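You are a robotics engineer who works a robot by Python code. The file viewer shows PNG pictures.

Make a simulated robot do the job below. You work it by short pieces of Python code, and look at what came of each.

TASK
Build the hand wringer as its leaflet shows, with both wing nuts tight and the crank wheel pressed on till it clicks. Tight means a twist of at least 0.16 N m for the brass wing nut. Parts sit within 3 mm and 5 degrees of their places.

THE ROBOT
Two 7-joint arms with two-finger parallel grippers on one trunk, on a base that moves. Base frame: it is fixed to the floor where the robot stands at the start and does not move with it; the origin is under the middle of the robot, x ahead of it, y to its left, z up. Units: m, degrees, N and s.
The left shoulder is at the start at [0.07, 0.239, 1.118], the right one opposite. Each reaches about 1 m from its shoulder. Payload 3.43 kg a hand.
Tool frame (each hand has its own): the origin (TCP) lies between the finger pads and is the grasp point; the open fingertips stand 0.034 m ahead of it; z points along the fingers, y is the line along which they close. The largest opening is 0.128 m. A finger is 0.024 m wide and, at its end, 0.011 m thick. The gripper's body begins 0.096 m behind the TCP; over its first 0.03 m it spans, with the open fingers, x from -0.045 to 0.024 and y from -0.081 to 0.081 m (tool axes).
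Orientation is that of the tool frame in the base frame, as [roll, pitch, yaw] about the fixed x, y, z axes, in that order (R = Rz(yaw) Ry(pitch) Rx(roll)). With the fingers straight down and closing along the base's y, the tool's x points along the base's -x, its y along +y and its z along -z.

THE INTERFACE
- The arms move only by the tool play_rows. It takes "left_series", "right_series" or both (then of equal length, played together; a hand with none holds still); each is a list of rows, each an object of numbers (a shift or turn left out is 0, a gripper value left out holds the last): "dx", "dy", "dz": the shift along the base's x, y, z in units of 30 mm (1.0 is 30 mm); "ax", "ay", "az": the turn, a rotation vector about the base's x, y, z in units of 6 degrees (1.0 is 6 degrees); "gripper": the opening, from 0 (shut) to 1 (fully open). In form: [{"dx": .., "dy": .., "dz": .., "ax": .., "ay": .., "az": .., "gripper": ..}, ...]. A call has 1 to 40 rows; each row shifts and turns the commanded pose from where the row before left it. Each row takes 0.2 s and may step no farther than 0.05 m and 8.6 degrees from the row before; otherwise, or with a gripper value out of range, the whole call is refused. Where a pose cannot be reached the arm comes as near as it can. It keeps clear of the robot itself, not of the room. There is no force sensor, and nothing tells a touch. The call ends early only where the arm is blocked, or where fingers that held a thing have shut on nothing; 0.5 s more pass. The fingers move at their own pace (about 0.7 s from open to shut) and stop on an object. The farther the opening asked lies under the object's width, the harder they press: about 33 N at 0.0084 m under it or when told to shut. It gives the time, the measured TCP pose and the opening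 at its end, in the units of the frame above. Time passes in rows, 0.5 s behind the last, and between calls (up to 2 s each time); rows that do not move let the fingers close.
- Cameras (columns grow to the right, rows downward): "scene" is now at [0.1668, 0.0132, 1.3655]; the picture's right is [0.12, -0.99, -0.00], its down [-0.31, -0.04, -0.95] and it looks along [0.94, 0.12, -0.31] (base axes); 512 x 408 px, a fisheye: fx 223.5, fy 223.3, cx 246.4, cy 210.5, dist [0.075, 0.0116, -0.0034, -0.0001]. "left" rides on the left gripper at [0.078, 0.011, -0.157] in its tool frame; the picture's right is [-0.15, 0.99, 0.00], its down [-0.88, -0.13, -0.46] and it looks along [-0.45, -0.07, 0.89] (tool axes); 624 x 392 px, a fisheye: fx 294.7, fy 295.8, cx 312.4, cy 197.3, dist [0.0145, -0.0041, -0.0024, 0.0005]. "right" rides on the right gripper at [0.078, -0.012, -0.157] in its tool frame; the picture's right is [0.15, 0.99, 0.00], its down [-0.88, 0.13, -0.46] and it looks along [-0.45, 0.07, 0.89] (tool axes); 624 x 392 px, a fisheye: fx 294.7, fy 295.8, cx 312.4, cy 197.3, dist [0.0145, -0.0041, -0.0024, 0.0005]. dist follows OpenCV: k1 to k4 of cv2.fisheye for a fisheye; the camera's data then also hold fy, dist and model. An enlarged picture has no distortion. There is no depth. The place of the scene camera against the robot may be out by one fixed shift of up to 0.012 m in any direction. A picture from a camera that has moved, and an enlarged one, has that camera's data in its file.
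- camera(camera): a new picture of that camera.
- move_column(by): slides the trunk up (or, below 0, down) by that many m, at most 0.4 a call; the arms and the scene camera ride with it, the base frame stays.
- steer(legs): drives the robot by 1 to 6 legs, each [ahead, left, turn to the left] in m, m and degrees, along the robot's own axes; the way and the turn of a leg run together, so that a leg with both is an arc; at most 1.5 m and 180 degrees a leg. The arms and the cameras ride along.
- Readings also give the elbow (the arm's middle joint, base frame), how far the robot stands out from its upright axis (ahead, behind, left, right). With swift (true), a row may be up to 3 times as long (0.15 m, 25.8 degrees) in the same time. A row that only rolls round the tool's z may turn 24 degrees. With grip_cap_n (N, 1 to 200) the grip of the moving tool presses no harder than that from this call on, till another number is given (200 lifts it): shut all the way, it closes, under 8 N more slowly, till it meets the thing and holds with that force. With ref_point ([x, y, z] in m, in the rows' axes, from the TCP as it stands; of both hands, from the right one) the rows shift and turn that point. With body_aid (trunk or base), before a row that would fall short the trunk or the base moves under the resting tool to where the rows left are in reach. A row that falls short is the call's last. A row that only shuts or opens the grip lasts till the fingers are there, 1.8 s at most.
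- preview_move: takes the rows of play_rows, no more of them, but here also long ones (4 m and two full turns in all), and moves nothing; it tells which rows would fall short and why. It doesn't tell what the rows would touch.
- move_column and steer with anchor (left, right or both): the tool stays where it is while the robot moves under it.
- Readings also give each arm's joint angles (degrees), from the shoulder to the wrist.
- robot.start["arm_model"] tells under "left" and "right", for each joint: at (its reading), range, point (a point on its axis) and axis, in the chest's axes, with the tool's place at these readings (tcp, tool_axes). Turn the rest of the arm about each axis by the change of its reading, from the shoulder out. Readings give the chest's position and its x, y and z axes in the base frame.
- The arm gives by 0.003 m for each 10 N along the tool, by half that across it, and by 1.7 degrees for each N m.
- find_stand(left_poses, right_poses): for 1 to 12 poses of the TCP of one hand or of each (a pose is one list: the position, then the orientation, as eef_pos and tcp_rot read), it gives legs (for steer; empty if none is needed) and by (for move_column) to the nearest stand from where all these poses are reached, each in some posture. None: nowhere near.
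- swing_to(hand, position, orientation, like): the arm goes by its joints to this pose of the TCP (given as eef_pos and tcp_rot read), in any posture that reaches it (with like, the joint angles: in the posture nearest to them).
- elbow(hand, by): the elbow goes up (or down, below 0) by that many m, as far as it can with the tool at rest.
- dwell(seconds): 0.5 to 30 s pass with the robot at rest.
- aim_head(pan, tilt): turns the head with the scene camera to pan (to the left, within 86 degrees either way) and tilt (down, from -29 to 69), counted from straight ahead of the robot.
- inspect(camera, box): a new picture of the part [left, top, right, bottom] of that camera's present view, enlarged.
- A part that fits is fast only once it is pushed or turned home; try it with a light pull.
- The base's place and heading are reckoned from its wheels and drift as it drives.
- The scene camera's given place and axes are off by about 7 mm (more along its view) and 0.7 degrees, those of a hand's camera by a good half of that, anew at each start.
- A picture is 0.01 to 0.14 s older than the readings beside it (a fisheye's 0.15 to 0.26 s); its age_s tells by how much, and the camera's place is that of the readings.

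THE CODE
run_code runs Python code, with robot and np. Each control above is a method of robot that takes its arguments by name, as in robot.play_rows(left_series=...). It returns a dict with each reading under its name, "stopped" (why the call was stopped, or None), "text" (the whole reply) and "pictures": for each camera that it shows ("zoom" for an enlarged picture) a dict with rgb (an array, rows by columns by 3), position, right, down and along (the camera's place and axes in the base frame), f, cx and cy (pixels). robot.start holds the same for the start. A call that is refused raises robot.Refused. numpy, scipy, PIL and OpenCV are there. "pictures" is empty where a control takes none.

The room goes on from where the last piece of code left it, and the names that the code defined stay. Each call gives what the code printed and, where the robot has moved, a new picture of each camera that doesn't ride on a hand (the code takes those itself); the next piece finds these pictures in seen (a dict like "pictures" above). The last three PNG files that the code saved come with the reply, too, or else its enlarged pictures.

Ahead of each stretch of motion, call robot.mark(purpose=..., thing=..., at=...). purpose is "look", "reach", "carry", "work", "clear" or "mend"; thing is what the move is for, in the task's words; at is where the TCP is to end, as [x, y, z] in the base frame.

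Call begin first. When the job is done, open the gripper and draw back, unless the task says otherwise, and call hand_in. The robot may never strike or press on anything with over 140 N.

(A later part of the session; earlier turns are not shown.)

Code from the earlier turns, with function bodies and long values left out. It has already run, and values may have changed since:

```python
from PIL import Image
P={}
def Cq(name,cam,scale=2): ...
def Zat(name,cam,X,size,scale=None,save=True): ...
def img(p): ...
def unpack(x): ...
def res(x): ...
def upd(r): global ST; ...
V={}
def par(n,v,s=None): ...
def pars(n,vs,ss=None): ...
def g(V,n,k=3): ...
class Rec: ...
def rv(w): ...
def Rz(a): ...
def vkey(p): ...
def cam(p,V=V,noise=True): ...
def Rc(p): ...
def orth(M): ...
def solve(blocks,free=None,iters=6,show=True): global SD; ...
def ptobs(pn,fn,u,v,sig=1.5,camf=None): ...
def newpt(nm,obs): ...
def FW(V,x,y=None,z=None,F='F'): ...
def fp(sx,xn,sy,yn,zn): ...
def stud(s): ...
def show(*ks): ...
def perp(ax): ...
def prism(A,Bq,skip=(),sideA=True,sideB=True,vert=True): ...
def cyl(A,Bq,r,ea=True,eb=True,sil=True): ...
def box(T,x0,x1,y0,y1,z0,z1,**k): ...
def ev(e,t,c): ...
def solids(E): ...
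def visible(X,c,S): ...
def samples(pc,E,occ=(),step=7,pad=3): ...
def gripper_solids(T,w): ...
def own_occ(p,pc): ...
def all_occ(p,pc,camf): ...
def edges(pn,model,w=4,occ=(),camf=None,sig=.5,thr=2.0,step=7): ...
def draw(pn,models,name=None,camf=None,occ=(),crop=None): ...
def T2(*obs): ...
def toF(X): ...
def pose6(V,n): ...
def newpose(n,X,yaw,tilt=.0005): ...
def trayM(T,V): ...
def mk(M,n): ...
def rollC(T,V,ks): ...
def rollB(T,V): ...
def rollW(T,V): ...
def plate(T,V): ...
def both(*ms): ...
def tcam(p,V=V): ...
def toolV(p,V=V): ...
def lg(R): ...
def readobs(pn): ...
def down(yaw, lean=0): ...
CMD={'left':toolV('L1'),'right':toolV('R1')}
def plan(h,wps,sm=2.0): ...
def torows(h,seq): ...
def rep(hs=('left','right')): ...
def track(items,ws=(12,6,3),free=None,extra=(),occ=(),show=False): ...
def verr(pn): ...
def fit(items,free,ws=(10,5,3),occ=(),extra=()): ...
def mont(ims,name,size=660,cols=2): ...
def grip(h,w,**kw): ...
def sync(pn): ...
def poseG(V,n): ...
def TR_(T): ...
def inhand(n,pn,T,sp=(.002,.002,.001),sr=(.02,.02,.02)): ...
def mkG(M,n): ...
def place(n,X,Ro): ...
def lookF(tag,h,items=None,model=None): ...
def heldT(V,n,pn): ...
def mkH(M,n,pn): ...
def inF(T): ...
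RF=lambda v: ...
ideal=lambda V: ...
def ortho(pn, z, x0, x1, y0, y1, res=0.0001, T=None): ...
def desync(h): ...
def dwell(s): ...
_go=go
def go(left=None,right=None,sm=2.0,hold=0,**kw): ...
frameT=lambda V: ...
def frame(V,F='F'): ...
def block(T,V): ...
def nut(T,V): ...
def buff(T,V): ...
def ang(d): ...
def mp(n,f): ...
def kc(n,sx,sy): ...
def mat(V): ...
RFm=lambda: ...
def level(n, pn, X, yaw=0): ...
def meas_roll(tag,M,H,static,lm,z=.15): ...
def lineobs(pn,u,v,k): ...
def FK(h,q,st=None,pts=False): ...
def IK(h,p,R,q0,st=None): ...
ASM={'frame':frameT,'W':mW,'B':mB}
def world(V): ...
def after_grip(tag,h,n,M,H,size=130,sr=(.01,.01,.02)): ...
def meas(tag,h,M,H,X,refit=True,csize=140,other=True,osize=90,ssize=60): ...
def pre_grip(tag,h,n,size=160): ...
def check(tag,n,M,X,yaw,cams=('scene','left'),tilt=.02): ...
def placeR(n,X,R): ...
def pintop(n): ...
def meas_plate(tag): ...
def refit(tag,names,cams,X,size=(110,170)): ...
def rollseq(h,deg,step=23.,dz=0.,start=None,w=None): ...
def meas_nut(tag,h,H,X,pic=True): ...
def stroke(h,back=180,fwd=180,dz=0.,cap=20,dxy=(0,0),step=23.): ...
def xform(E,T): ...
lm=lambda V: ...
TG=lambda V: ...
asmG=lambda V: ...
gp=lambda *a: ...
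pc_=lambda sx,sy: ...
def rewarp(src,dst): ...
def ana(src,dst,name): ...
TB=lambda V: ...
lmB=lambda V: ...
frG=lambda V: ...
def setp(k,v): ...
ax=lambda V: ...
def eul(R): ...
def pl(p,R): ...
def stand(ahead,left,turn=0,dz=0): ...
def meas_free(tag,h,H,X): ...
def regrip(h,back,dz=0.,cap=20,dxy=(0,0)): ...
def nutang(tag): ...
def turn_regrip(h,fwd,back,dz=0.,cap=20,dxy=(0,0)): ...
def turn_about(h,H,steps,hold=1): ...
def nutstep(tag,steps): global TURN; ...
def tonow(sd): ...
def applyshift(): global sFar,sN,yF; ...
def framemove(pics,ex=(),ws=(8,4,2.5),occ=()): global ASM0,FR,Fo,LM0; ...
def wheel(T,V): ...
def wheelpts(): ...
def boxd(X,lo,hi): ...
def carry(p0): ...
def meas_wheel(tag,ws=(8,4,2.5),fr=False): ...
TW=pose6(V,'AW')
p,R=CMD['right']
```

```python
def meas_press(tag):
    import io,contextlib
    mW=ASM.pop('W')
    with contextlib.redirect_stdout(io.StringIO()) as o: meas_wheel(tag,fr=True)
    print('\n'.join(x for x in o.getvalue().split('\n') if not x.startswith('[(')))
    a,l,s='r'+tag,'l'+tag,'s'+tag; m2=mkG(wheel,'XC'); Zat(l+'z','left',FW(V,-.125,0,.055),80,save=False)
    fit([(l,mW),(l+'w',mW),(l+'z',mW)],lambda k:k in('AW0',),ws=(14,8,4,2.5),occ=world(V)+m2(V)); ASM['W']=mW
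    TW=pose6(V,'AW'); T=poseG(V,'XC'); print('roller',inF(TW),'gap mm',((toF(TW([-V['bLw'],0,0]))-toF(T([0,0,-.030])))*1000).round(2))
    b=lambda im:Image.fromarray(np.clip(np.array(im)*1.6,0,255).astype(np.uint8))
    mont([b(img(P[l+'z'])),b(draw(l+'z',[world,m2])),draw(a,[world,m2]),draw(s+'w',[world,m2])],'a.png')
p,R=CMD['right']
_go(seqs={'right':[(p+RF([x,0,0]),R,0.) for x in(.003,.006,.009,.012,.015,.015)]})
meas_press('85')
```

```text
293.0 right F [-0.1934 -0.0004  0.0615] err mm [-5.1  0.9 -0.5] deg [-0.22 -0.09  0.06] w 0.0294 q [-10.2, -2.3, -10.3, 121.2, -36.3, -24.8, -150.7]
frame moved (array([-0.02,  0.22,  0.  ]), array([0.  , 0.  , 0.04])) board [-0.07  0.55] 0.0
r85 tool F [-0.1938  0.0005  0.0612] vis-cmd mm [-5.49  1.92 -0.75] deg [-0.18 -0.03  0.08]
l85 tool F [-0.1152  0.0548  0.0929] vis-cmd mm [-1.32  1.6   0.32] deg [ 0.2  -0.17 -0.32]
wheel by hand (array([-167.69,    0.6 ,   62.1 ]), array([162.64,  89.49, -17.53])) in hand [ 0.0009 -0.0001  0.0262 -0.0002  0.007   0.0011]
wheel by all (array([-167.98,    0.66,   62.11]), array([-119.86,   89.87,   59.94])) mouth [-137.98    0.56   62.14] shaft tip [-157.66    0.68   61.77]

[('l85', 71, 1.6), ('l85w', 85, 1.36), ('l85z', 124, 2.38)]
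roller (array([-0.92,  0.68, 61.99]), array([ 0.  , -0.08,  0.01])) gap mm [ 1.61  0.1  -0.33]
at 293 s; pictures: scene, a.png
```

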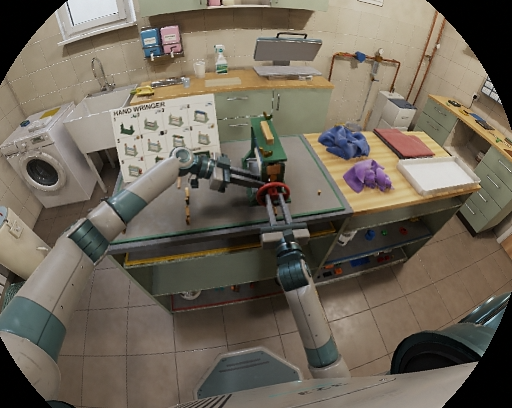

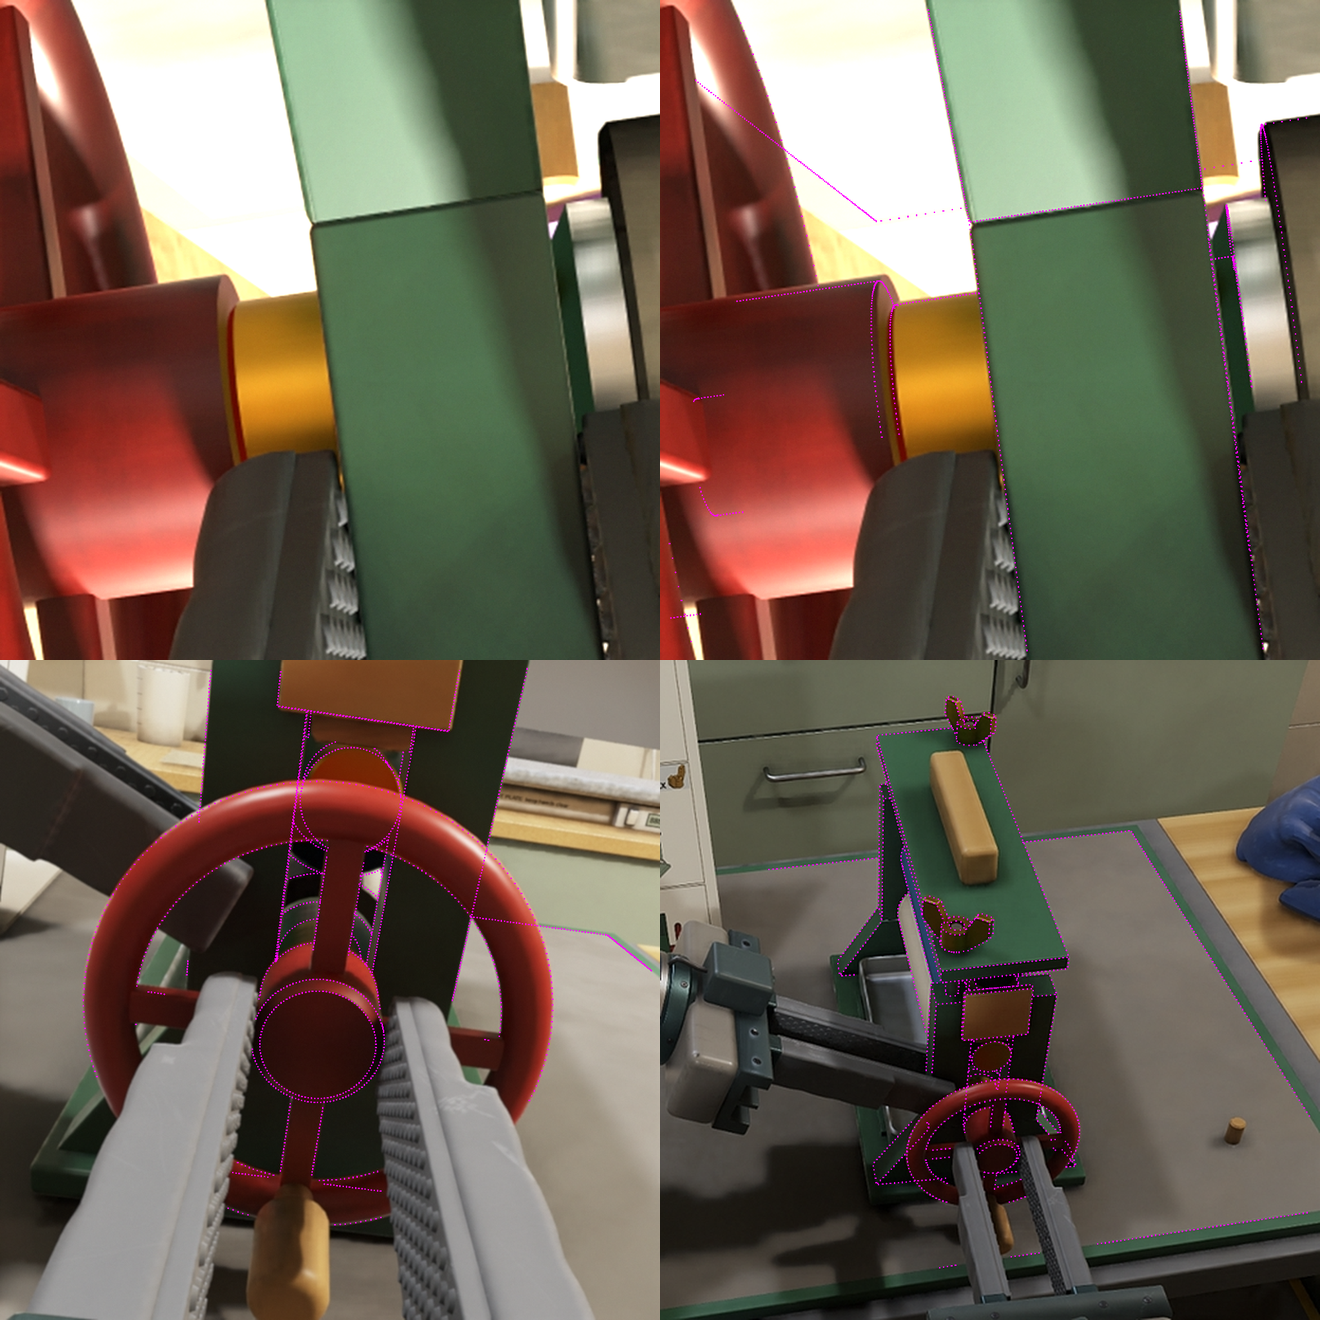

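```python
p,R=CMD['right']; pl_,Rl=CMD['left']; PR0=p.copy(); PL0=pl_.copy()
ks=(.25,.5,.75,1,1)
_go(seqs={'right':[(p+RF([.008*k,0,0]),R,0.) for k in ks],'left':[(pl_+RF([-.003*k,0,0]),Rl,0.) for k in ks]})
meas_press('86')
```

```text
294.3 right F [-0.1915  0.0008  0.0607] err mm [-11.2   2.2  -1.3] deg [-0.32 -0.09  0.06] w 0.0296 q [-9.8, -2.3, -10.3, 120.9, -36.4, -24.9, -150.6]
294.3 left F [-0.1142  0.056   0.0931] err mm [2.7 2.8 0.5] deg [ 0.3  -0.04  0.03] w 0.02 q [59.7, 13.8, -66.5, 70.1, 111.8, -52.2, -64.1]
frame moved (array([-0.1,  0.6,  0. ]), array([ 0.  ,  0.  , -0.03])) board [-0.22  0.97] -0.04
r86 tool F [-0.191   0.0004  0.061 ] vis-cmd mm [-10.71   2.59  -0.93] deg [-0.25 -0.17  0.04]
l86 tool F [-0.1152  0.0548  0.0929] vis-cmd mm [1.58 2.32 0.29] deg [ 0.11 -0.19 -0.01]
wheel by hand (array([-166.11,    0.57,   61.86]), array([124.14,  89.27, -56.03])) in hand [ 0.0008 -0.0001  0.0248 -0.0003  0.0032  0.0077]
wheel by all (array([-166.33,    0.64,   61.86]), array([126.67,  89.48, -53.58])) mouth [-136.33    0.5    62.02] shaft tip [-157.51    0.65   61.77]

[('l86', 50, 1.44), ('l86w', 73, 1.37), ('l86z', 80, 1.29)]
roller (array([-1.13,  0.73, 61.99]), array([ 0.  , -0.08,  0.01])) gap mm [-0.26  0.2  -0.22]
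at 294 s; pictures: scene, a.png
```

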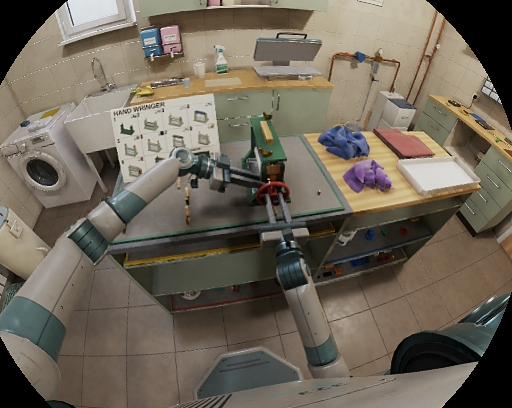

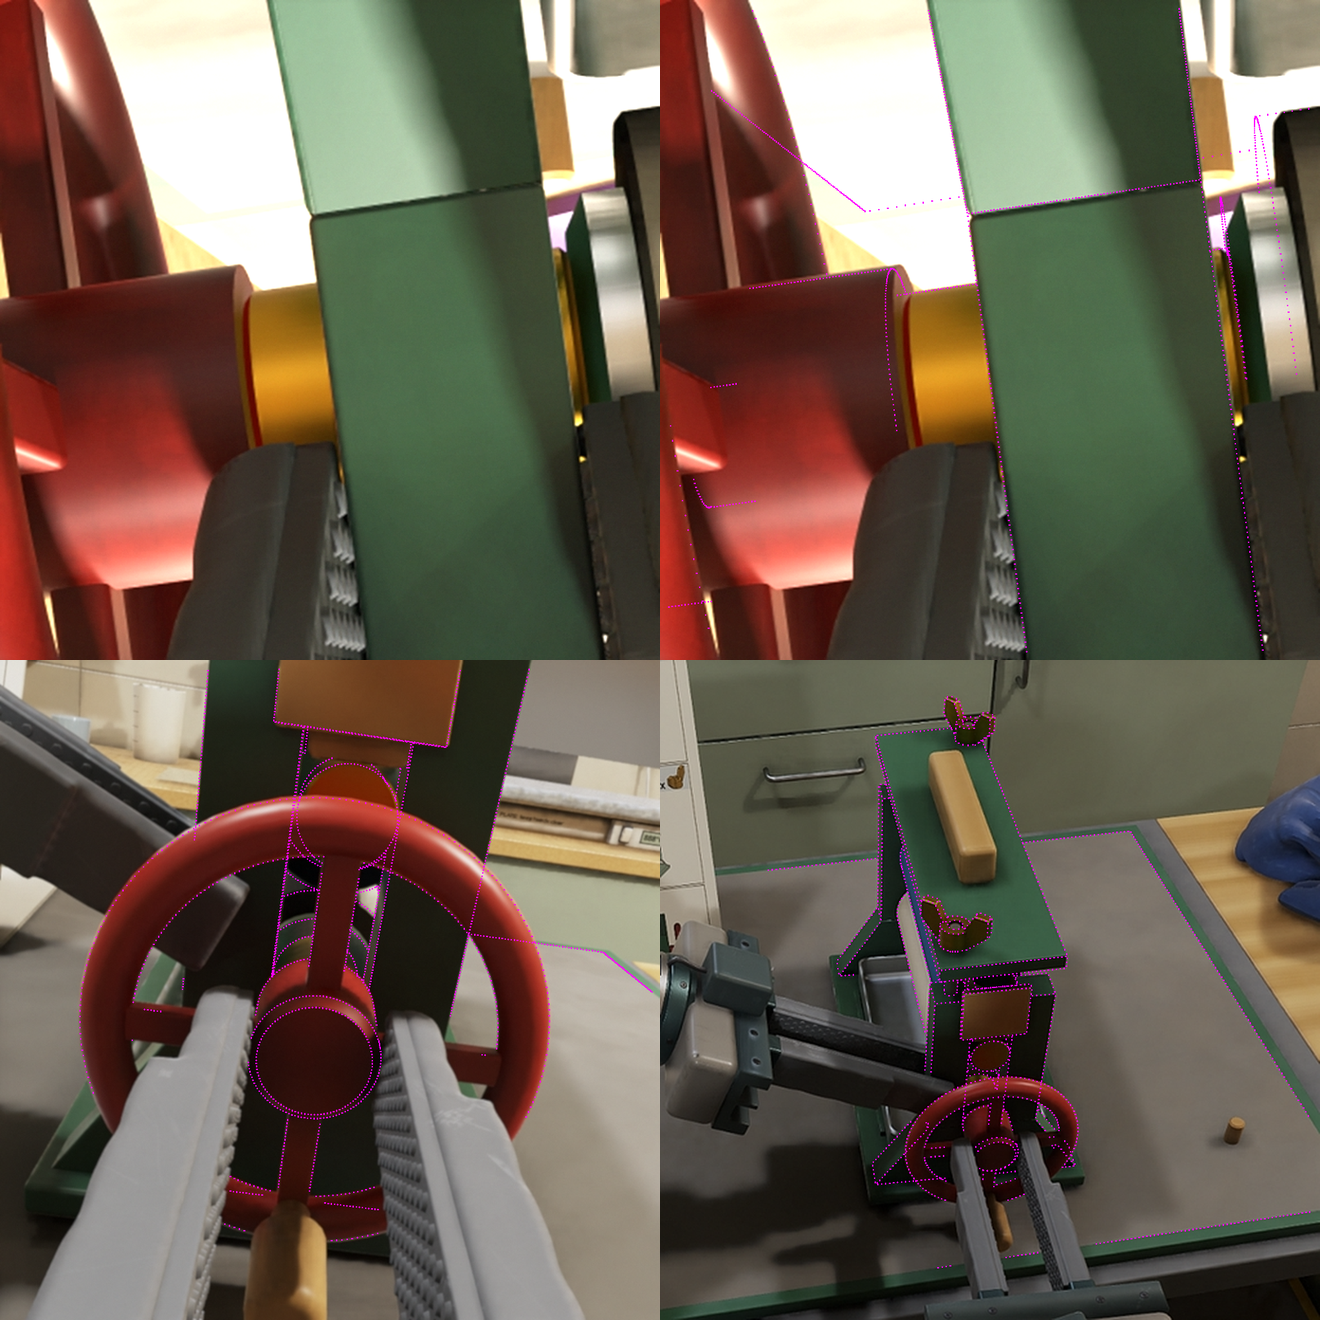

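```python
setp('AW0',V['AW0']+.0017*np.cos(V['F3'])); setp('AW1',V['AW1']+.0017*np.sin(V['F3']))
p,R=CMD['right']; pl_,Rl=CMD['left']
ks=(.25,.5,.72,.88,1,1)
_go(seqs={'right':[(p+RF([-.0158*k,0,0]),R,0.) for k in ks],'left':[(pl_+RF([.003*min(1,k/.72),0,0]),Rl,0.) for k in ks]})
meas_press('87')
```

```text
296.1 right F [-0.1985  0.      0.0622] err mm [-2.4  2.2  0.2] deg [-0.22  0.07 -0.04] w 0.0295 q [-10.9, -2.1, -10.6, 122.1, -36.6, -25.2, -150.4]
296.1 left F [-0.1141  0.0553  0.0931] err mm [-0.2  2.8  0.5] deg [ 0.3  -0.   -0.06] w 0.02 q [59.7, 13.9, -66.5, 70.6, 111.6, -52.1, -63.8]
frame moved (array([-0.27, -0.  ,  0.  ]), array([0.  , 0.  , 0.03])) board [-0.19 -0.33] 0.08
r87 tool F [-0.1972  0.0009  0.0617] vis-cmd mm [-1.37  2.98 -0.27] deg [-0.14  0.06  0.01]
l87 tool F [-0.1152  0.0547  0.093 ] vis-cmd mm [-1.68  2.19  0.38] deg [ 0.32 -0.17 -0.28]
wheel by hand (array([-172.35,    1.09,   62.42]), array([118.47,  89.25, -61.75])) in hand [ 0.0008 -0.0002  0.0248 -0.0004  0.0063  0.0106]
wheel by all (array([-172.48,    1.14,   62.39]), array([111.65,  89.43, -68.65])) mouth [-142.48    0.98   62.5 ] shaft tip [-156.03    0.7    61.77]

[('l87', 72, 1.89), ('l87w', 83, 1.73), ('l87z', 106, 3.02)]
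roller (array([ 0.79,  0.68, 61.99]), array([ 0.  , -0.08,  0.01])) gap mm [ 7.81 -0.33 -0.69]
at 296 s; pictures: scene, a.png
```

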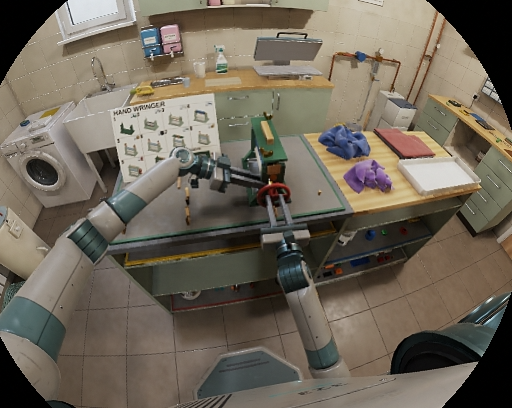

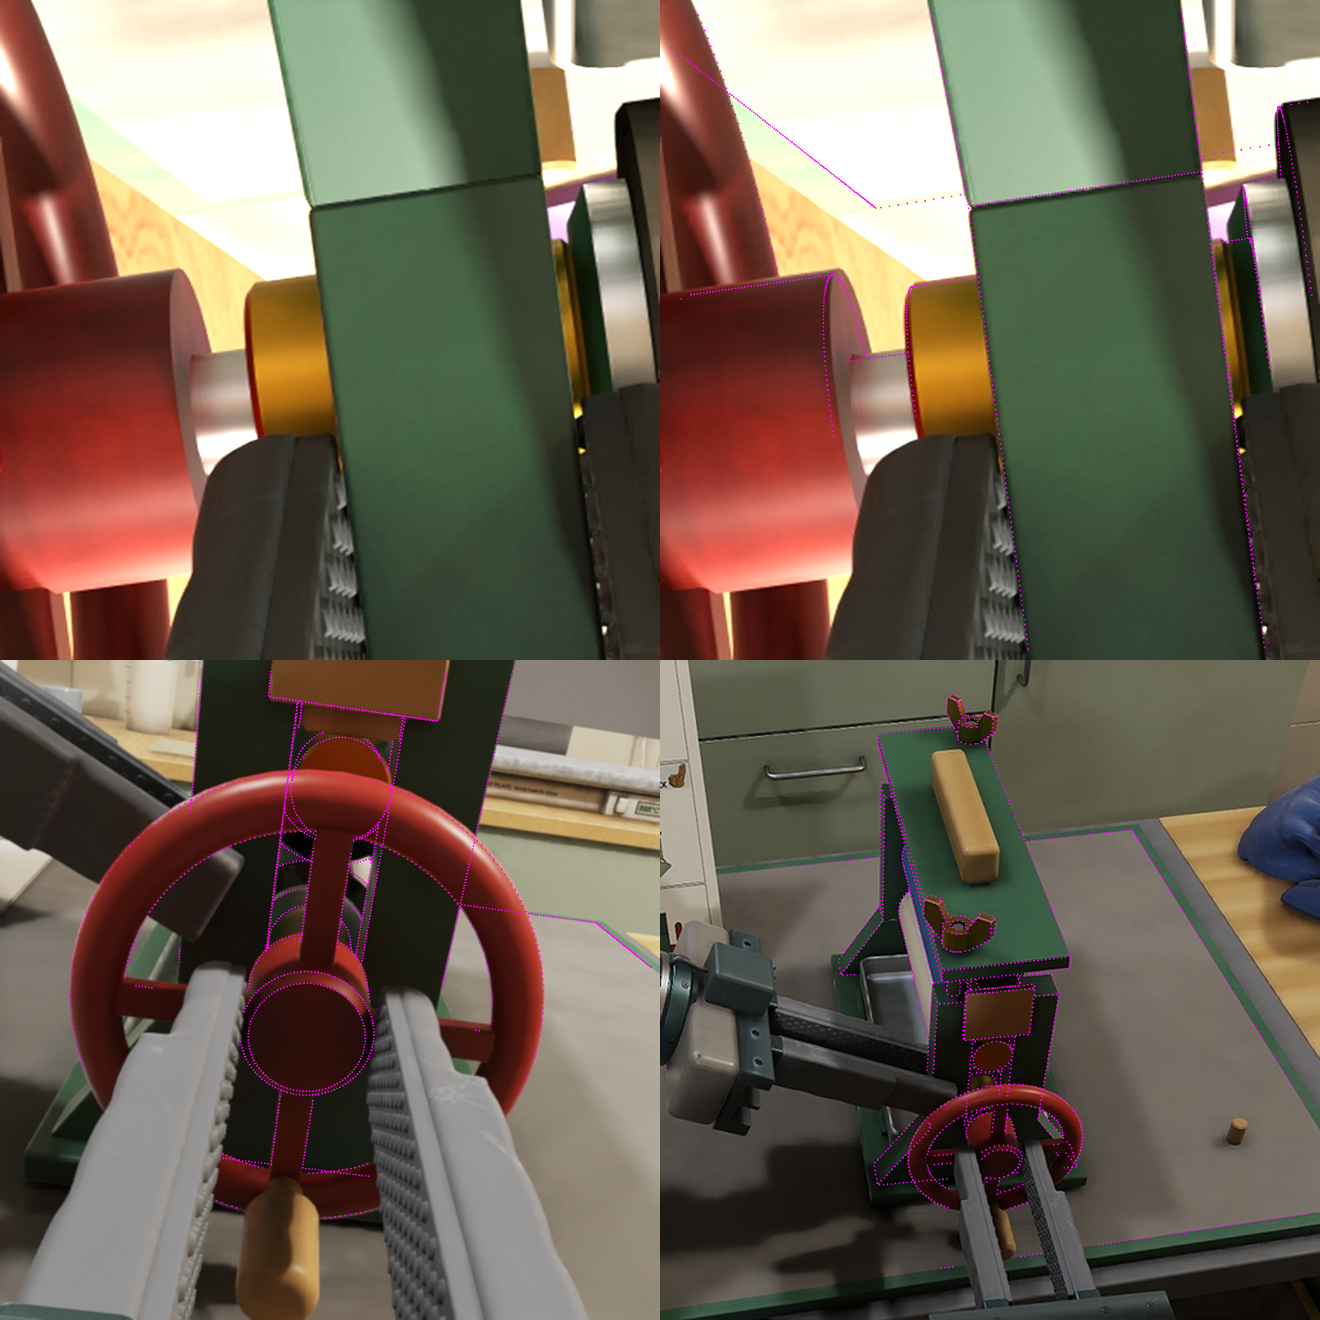

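```python
p,R=CMD['right']
_go(seqs={'right':[(p+RF([-.0165*k,-.0003*k,-.0003*k]),R,0.) for k in(.3,.7,1,1)]})
meas_wheel('88')
```

```text
297.3 right F [-0.2129  0.0009  0.0616] err mm [-0.6  3.2 -0.1] deg [-0.27  0.02 -0.04] w 0.0295 q [-13.1, -2.3, -10.7, 123.5, -37.5, -24.4, -150.0]
[('r88', 372, 0.81)]
[('r88', 345, 0.73), ('r88w', 331, 0.91), ('l88', 437, 0.83), ('l88w', 409, 0.81), ('s88', 397, 0.98), ('s88w', 521, 0.45)]
r88 tool F [-0.212   0.0005  0.0604] vis-cmd mm [ 0.32  2.8  -1.29] deg [-0.23 -0.08  0.17]
l88 tool F [-0.1153  0.0543  0.093 ] vis-cmd mm [-1.77  1.78  0.38] deg [ 0.21 -0.21 -0.15]
wheel by hand (array([-187.2 ,    0.71,   61.23]), array([113.69,  89.12, -66.48])) in hand [ 0.0009 -0.0002  0.0248  0.0014  0.0037  0.0116]
[('r88', 372, 1.01), ('l88', 221, 0.7), ('s88', 236, 0.85)]
wheel by all (array([-187.06,    0.7 ,   61.31]), array([ 93.05,  89.28, -86.99])) mouth [-157.06    0.68   61.33] shaft tip [-155.81    0.65   61.77]
at 297 s; pictures: scene, a.png
```

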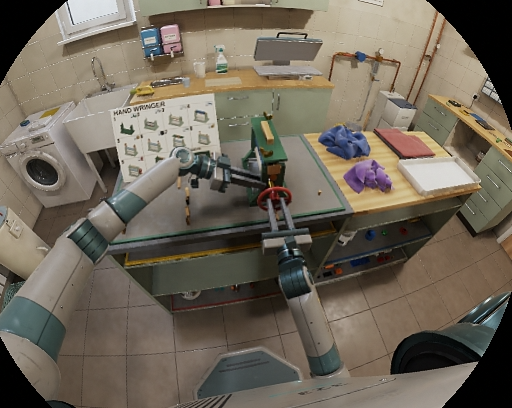

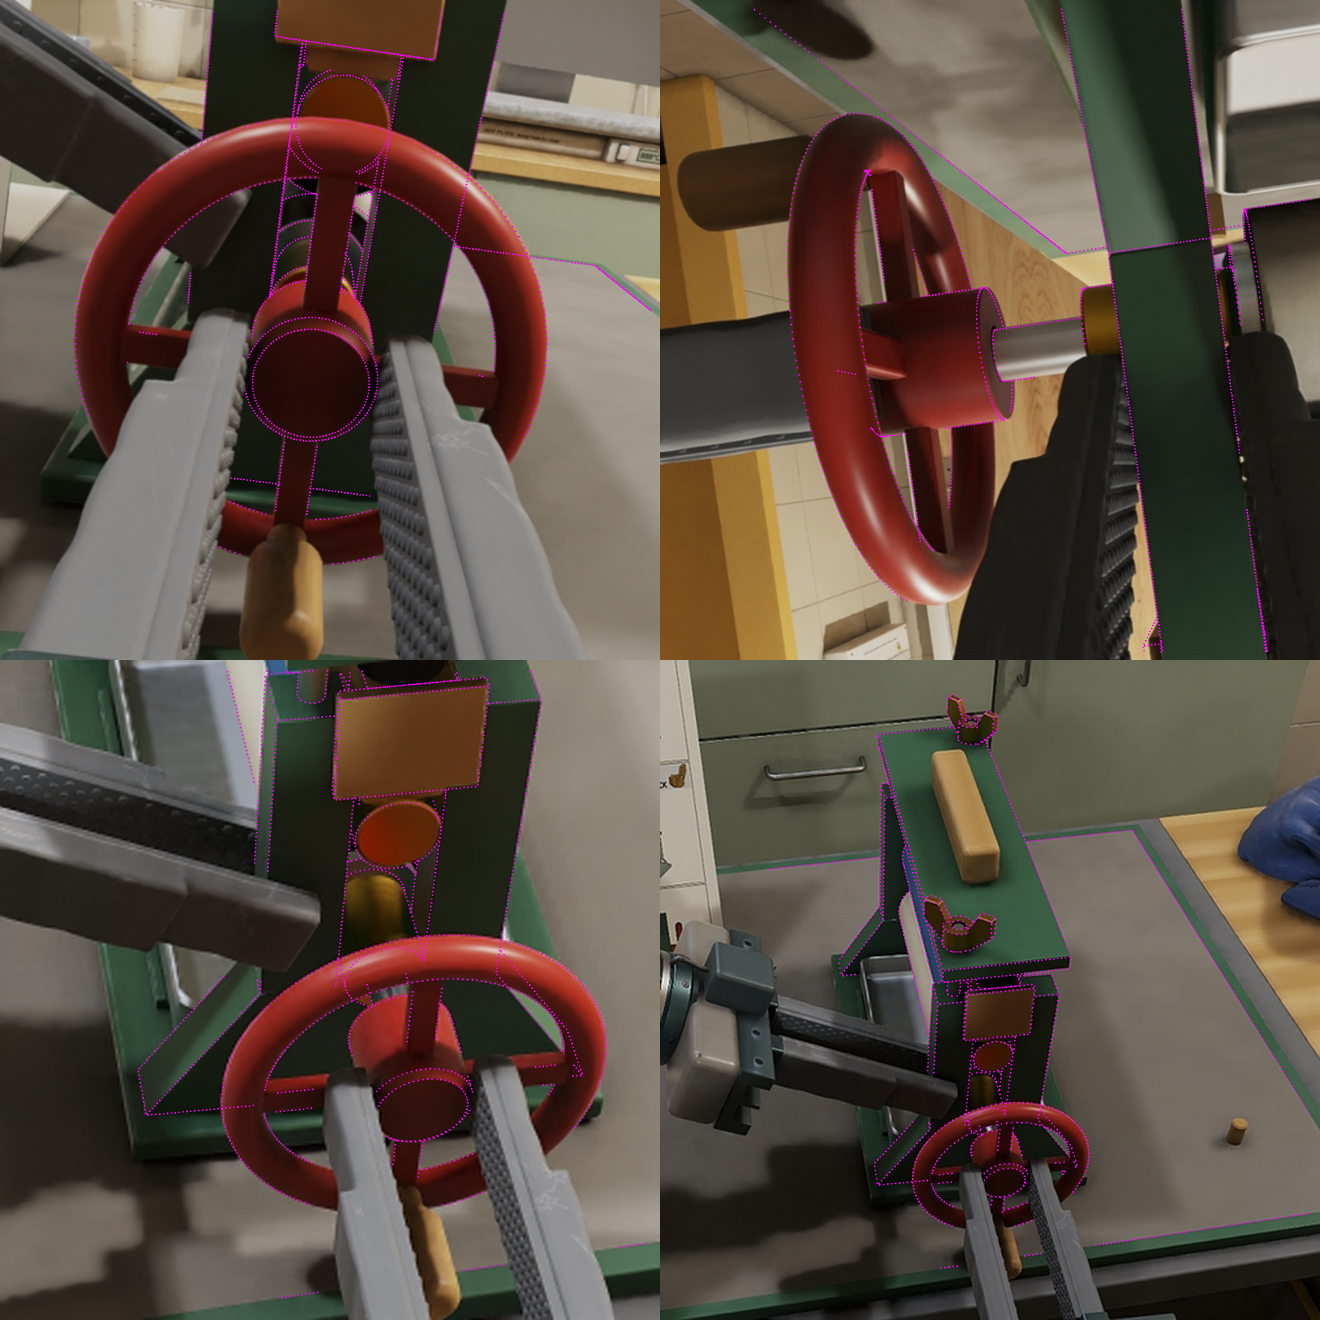

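```python
p,R=CMD['right']; pl_,Rl=CMD['left']; PL0=pl_.copy()
xs=[.001,.004,.009,.014,.019,.023,.027,.031,.035,.0388,.0388]
_go(seqs={'right':[(p+RF([x,0,.0003]),R,0.) for x in xs],'left':[(pl_+RF([-.005*np.clip((x-.023)/.0158,0,1),0,0]),Rl,0.) for x in xs]})
meas_press('89')
```

```text
299.6 right F [-0.191   0.0001  0.0623] err mm [-17.5   2.5   0.3] deg [-0.31 -0.04 -0.04] w 0.0295 q [-9.6, -1.7, -10.8, 120.7, -37.2, -25.4, -149.3]
299.6 left F [-0.114   0.0552  0.0932] err mm [4.5 2.6 0.6] deg [ 0.3  -0.17  0.6 ] w 0.02 q [59.7, 13.9, -66.5, 70.3, 111.3, -51.8, -63.5]
frame moved (array([-0.02, -0.51,  0.  ]), array([0.  , 0.  , 0.01])) board [ 0.09 -0.48] -0.03
r89 tool F [-0.1907  0.0005  0.0611] vis-cmd mm [-17.24   2.27  -0.87] deg [-0.21 -0.08  0.01]
l89 tool F [-0.1155  0.0546  0.0929] vis-cmd mm [3.01 1.51 0.32] deg [ 0.24 -0.3   0.37]
wheel by hand (array([-165.93,    0.64,   61.91]), array([124.4 ,  89.33, -55.87])) in hand [ 0.0008 -0.0002  0.0248  0.0003  0.0042  0.0075]
wheel by all (array([-166.05,    0.64,   61.85]), array([130.71,  89.43, -49.49])) mouth [-136.05    0.53   62.04] shaft tip [-155.81    0.65   61.77]

[('l89', 69, 1.51), ('l89w', 82, 1.5), ('l89z', 97, 2.97)]
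roller (array([ 1.14,  0.6 , 61.99]), array([ 0.  , -0.08,  0.01])) gap mm [ 1.73  0.04 -0.24]
at 300 s; pictures: scene, a.png
```

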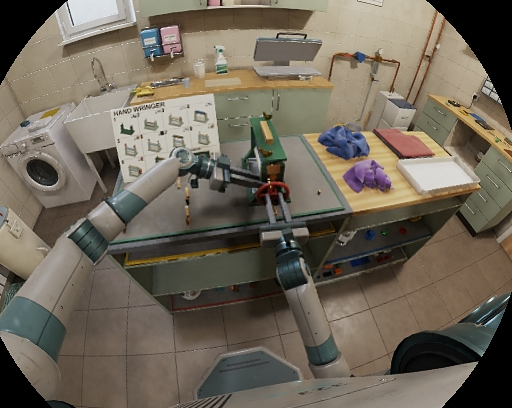

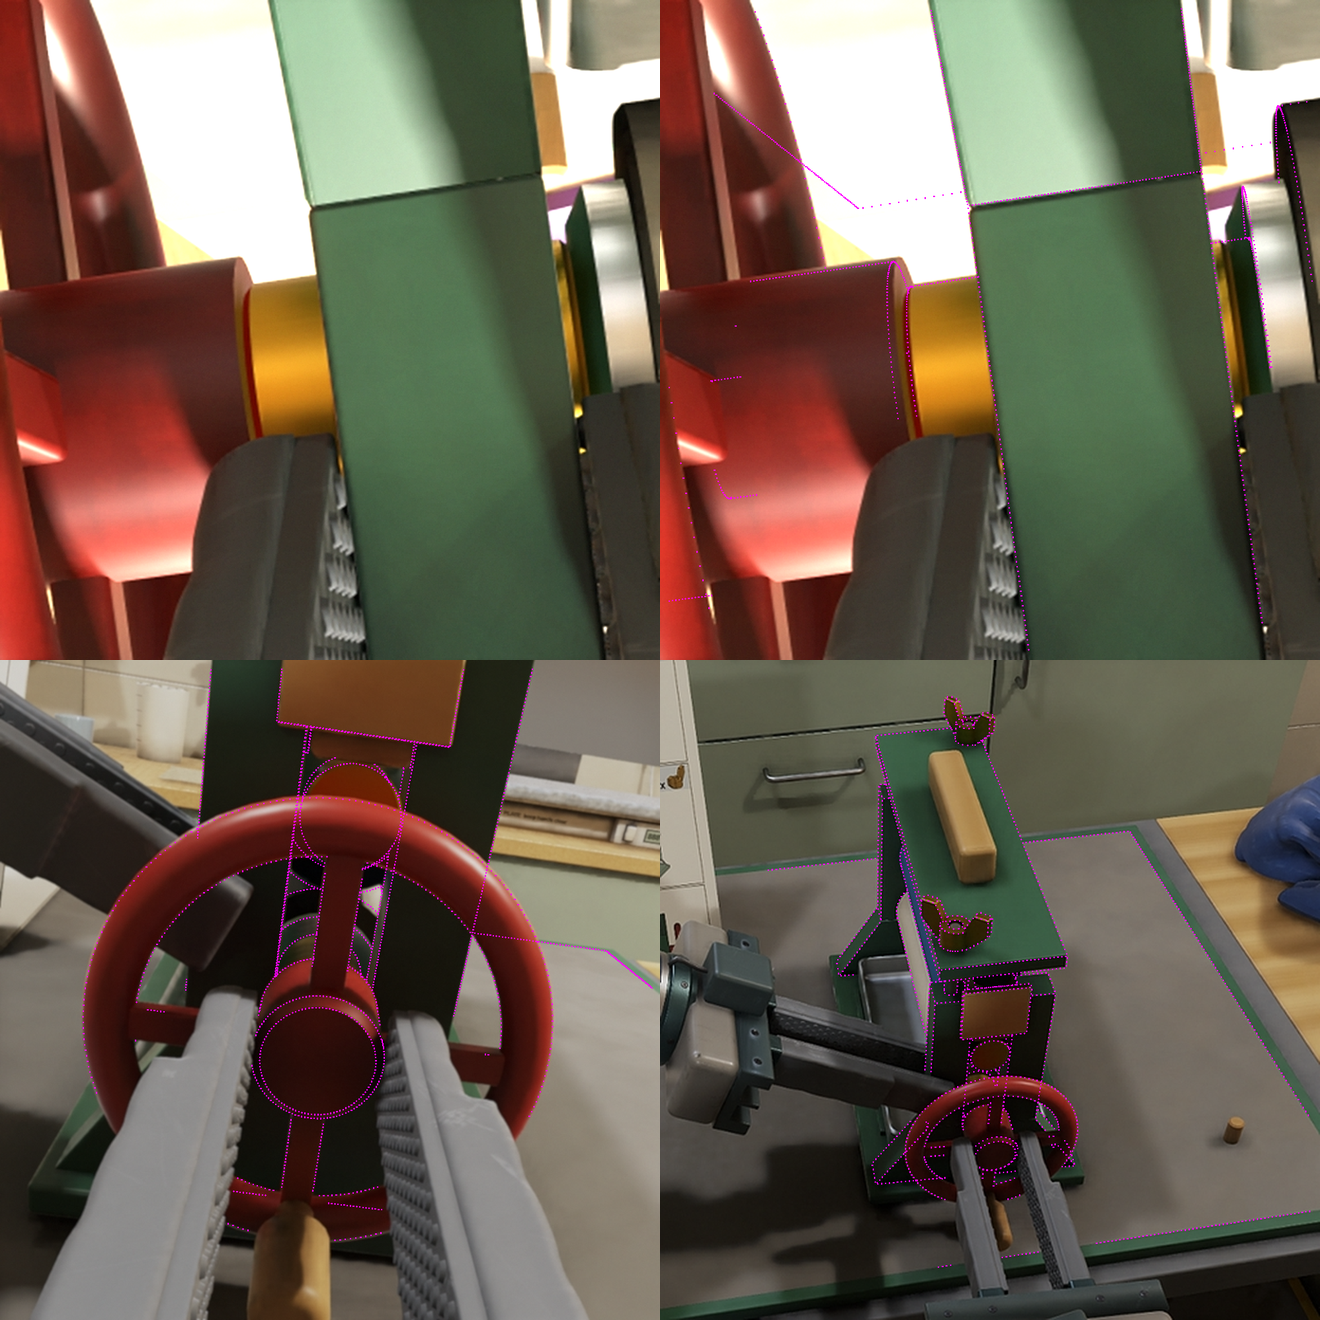

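```python
Zat('l89y','left',FW(V,-.135,.005,.055),30,save=False)
p,R=CMD['right']; pl_,Rl=CMD['left']
ks=(.25,.5,.72,.88,1,1)
_go(seqs={'right':[(p+RF([-.0205*k,0,0]),R,0.) for k in ks],'left':[(pl_+RF([.005*min(1,k/.8),0,0]),Rl,0.) for k in ks]})
meas_press('90'); Zat('l90y','left',FW(V,-.135,.005,.055),30,save=False); mont([img(P['l89y']),img(P['l90y'])],'b.png')
```

```text
300.8 right F [-0.1911  0.0007  0.0623] err mm [2.9 2.5 0.3] deg [-0.41 -0.05 -0.14] w 0.0295 q [-10.1, -1.5, -10.9, 121.4, -37.6, -25.4, -148.9]
300.8 left F [-0.1138  0.0557  0.0931] err mm [-0.3  2.6  0.5] deg [ 0.2  -0.    0.04] w 0.02 q [59.7, 14.1, -66.6, 71.2, 111.1, -51.8, -63.1]
frame moved (array([ 0.39, -0.12,  0.  ]), array([ 0.  ,  0.  , -0.06])) board [ 0.31 -0.29] -0.01
r90 tool F [-0.1907  0.0004  0.0611] vis-cmd mm [ 3.64  2.29 -0.82] deg [-0.21 -0.12 -0.01]
l90 tool F [-0.1153  0.0548  0.0931] vis-cmd mm [-1.36  1.77  0.46] deg [ 0.38 -0.19 -0.01]
wheel by hand (array([-165.96,    0.59,   62.  ]), array([120.03,  89.21, -60.19])) in hand [ 0.0009 -0.0002  0.0247  0.0001  0.0038  0.0098]
wheel by all (array([-166.23,    0.64,   62.01]), array([123.35,  89.41, -56.87])) mouth [-136.23    0.53   62.18] shaft tip [-155.46    0.56   61.77]

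[('l90', 69, 2.15), ('l90w', 83, 1.75), ('l90z', 102, 2.03)]
roller (array([ 1.09,  0.61, 61.99]), array([ 0.  , -0.08,  0.01])) gap mm [ 1.86  0.05 -0.38]
at 301 s; pictures: scene, a.png, b.png
```

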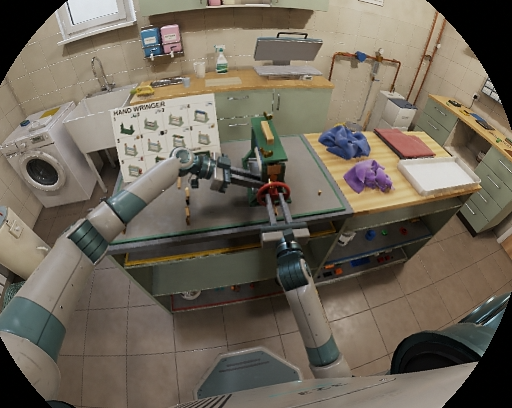

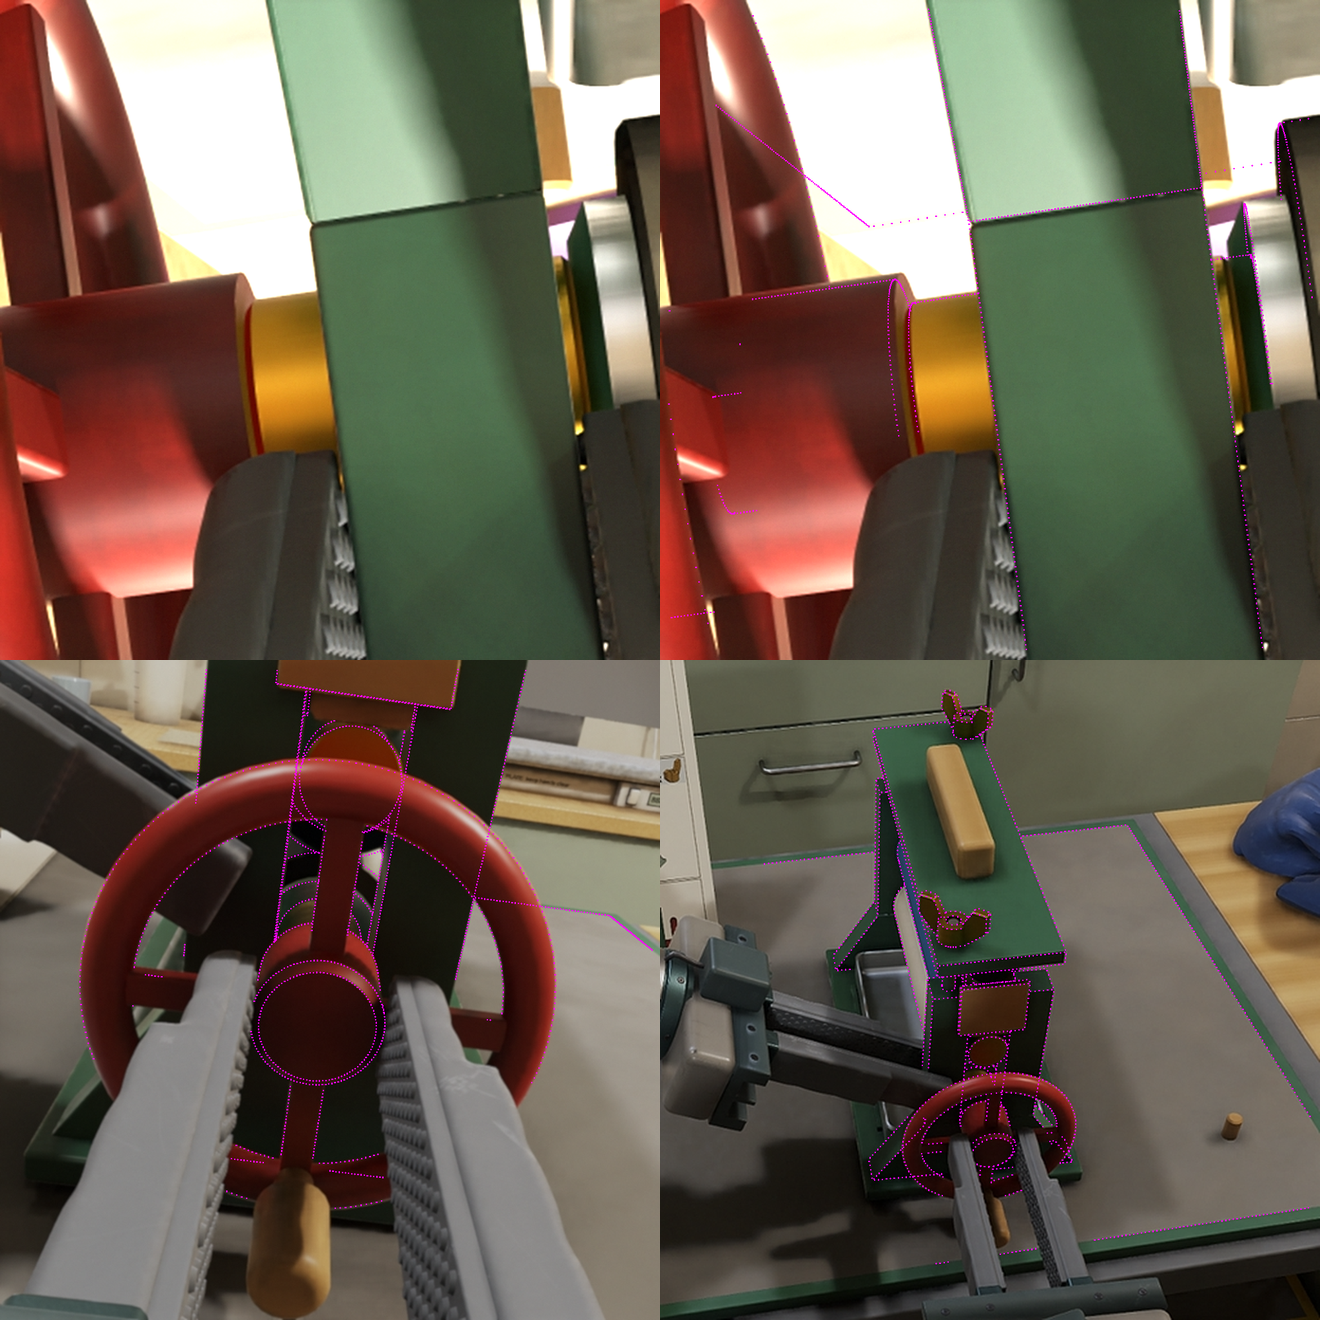

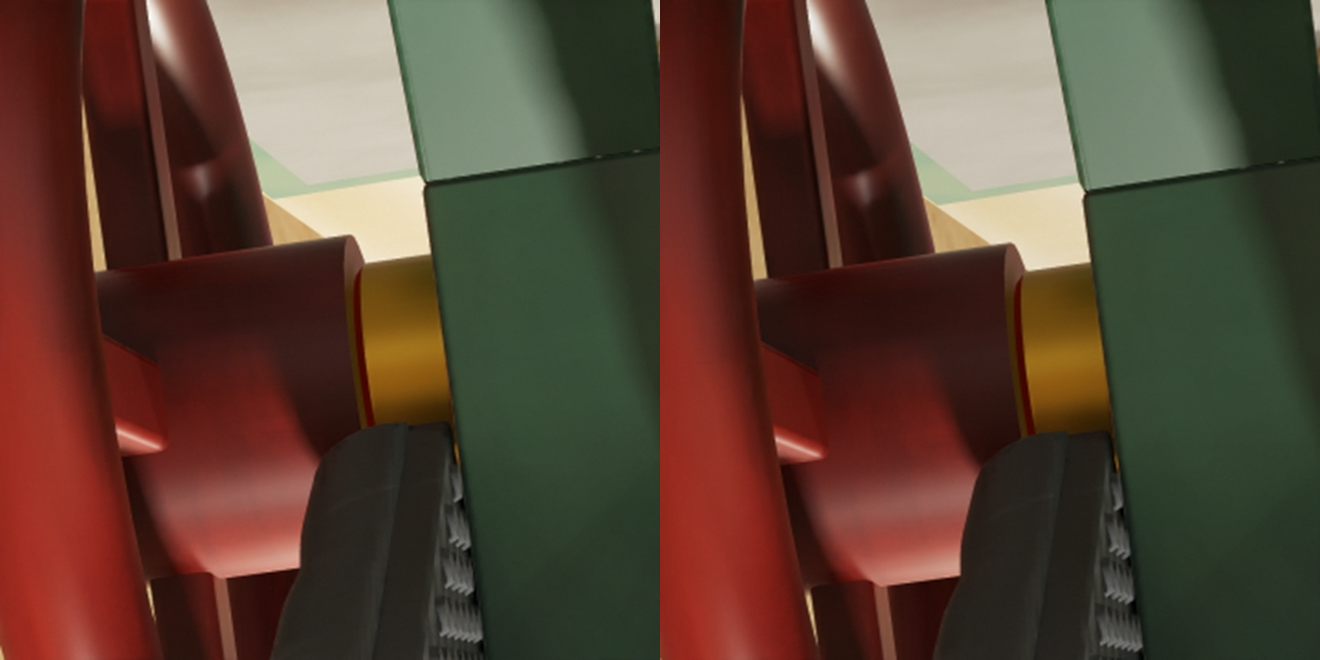

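```python
p,R=CMD['right']
_go(seqs={'right':[(p+RF([-.0022*k,0,0]),R,0.) for k in(.5,1,1)]})
meas_press('91')
```

```text
301.7 right F [-0.1978 -0.0006  0.0608] err mm [-1.3  1.3 -1.2] deg [-0.24  0.05 -0.04] w 0.0295 q [-10.8, -1.5, -11.1, 122.1, -37.6, -25.6, -149.0]
frame moved (array([ 0.11, -0.04,  0.  ]), array([0., 0., 0.])) board [0.   0.07] -0.07
r91 tool F [-0.1972  0.0005  0.0614] vis-cmd mm [-0.5   2.4  -0.52] deg [-0.12  0.02  0.01]
l91 tool F [-0.1153  0.0547  0.0929] vis-cmd mm [-1.23  1.56  0.29] deg [ 0.16 -0.18 -0.04]
wheel by hand (array([-172.36,    0.71,   62.2 ]), array([108.39,  89.15, -71.77])) in hand [ 0.0008 -0.0002  0.0248 -0.0006  0.004   0.0134]
wheel by all (array([-172.62,    0.74,   62.17]), array([ 98.99,  89.2 , -81.17])) mouth [-142.62    0.66   62.24] shaft tip [-155.51    0.58   61.77]

[('l91', 71, 1.64), ('l91w', 83, 1.57), ('l91z', 109, 3.14)]
roller (array([ 1.  ,  0.63, 61.99]), array([ 0.  , -0.08,  0.01])) gap mm [ 8.15 -0.05 -0.44]
at 302 s; pictures: scene, a.png
```

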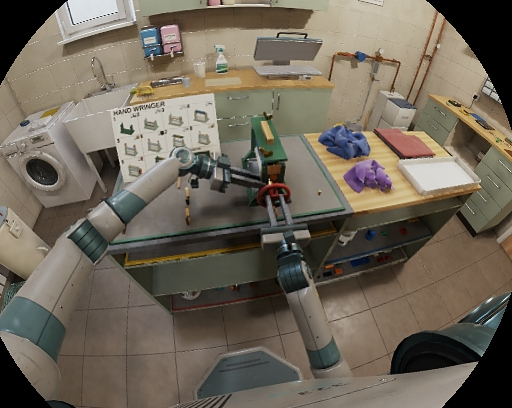

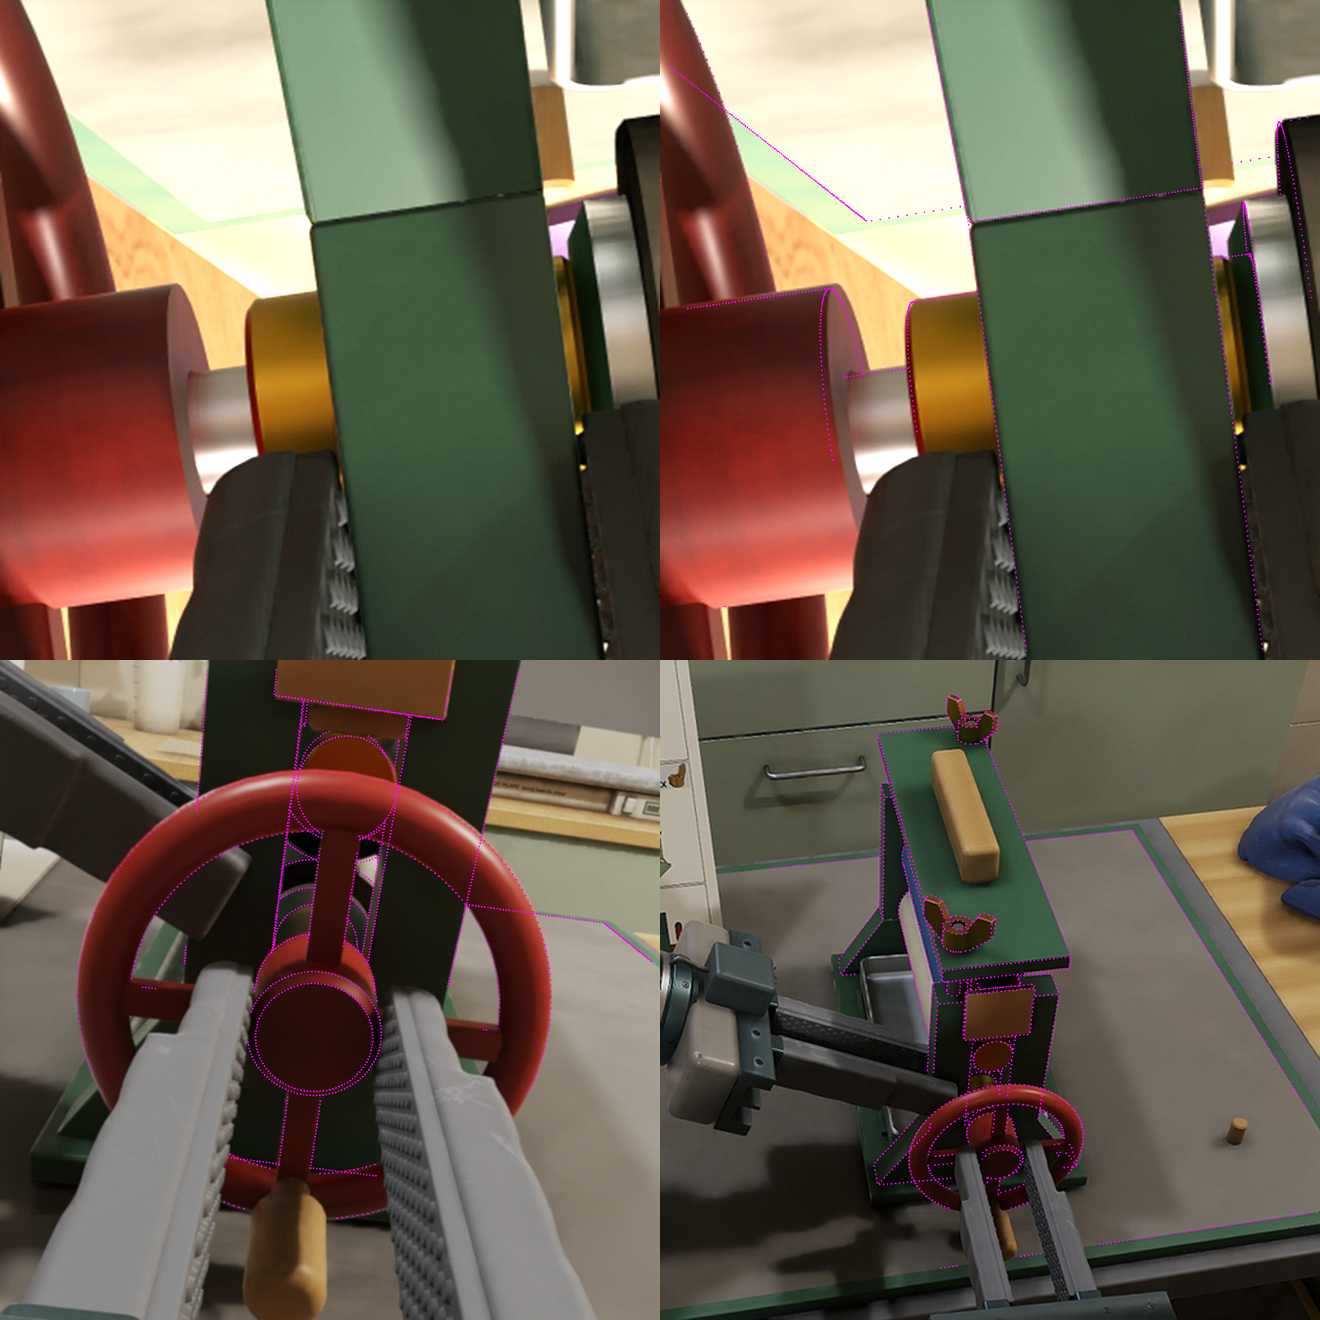

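```python
p,R=CMD['right']
robot.mark(purpose='mend',thing='crank wheel',at=[float(x) for x in p+RF([-.018,0,0])])
_go(seqs={'right':[(p+RF([-.0175*k,0,0]),R,0.) for k in(.3,.7,1,1)]})
meas_wheel('92')
```

```text
302.7 right F [-0.2146  0.0013  0.0615] err mm [-0.5  3.2 -0.5] deg [-0.33  0.11 -0.04] w 0.0295 q [-13.2, -2.4, -11.0, 124.0, -37.6, -24.8, -150.1]
[('r92', 377, 0.8)]
[('r92', 354, 0.7), ('r92w', 327, 0.88), ('l92', 376, 0.79), ('l92w', 360, 0.58), ('s92', 394, 0.86), ('s92w', 518, 0.42)]
r92 tool F [-0.2125  0.0012  0.0617] vis-cmd mm [ 1.63  3.03 -0.3 ] deg [-0.19  0.06 -0.01]
l92 tool F [-0.1152  0.0544  0.093 ] vis-cmd mm [-1.19  1.29  0.37] deg [ 0.1  -0.2  -0.04]
wheel by hand (array([-187.81,    1.36,   62.44]), array([ 95.04,  89.22, -85.21])) in hand [ 0.0008 -0.0002  0.0247  0.0005  0.0013  0.0119]
[('r92', 373, 1.46), ('l92', 211, 0.73), ('s92', 240, 0.68)]
wheel by all (array([-186.62,    1.25,   62.12]), array([  76.14,   89.26, -104.05])) mouth [-156.62    1.15   62.02] shaft tip [-155.6     0.6    61.77]
at 303 s; pictures: scene, a.png
```

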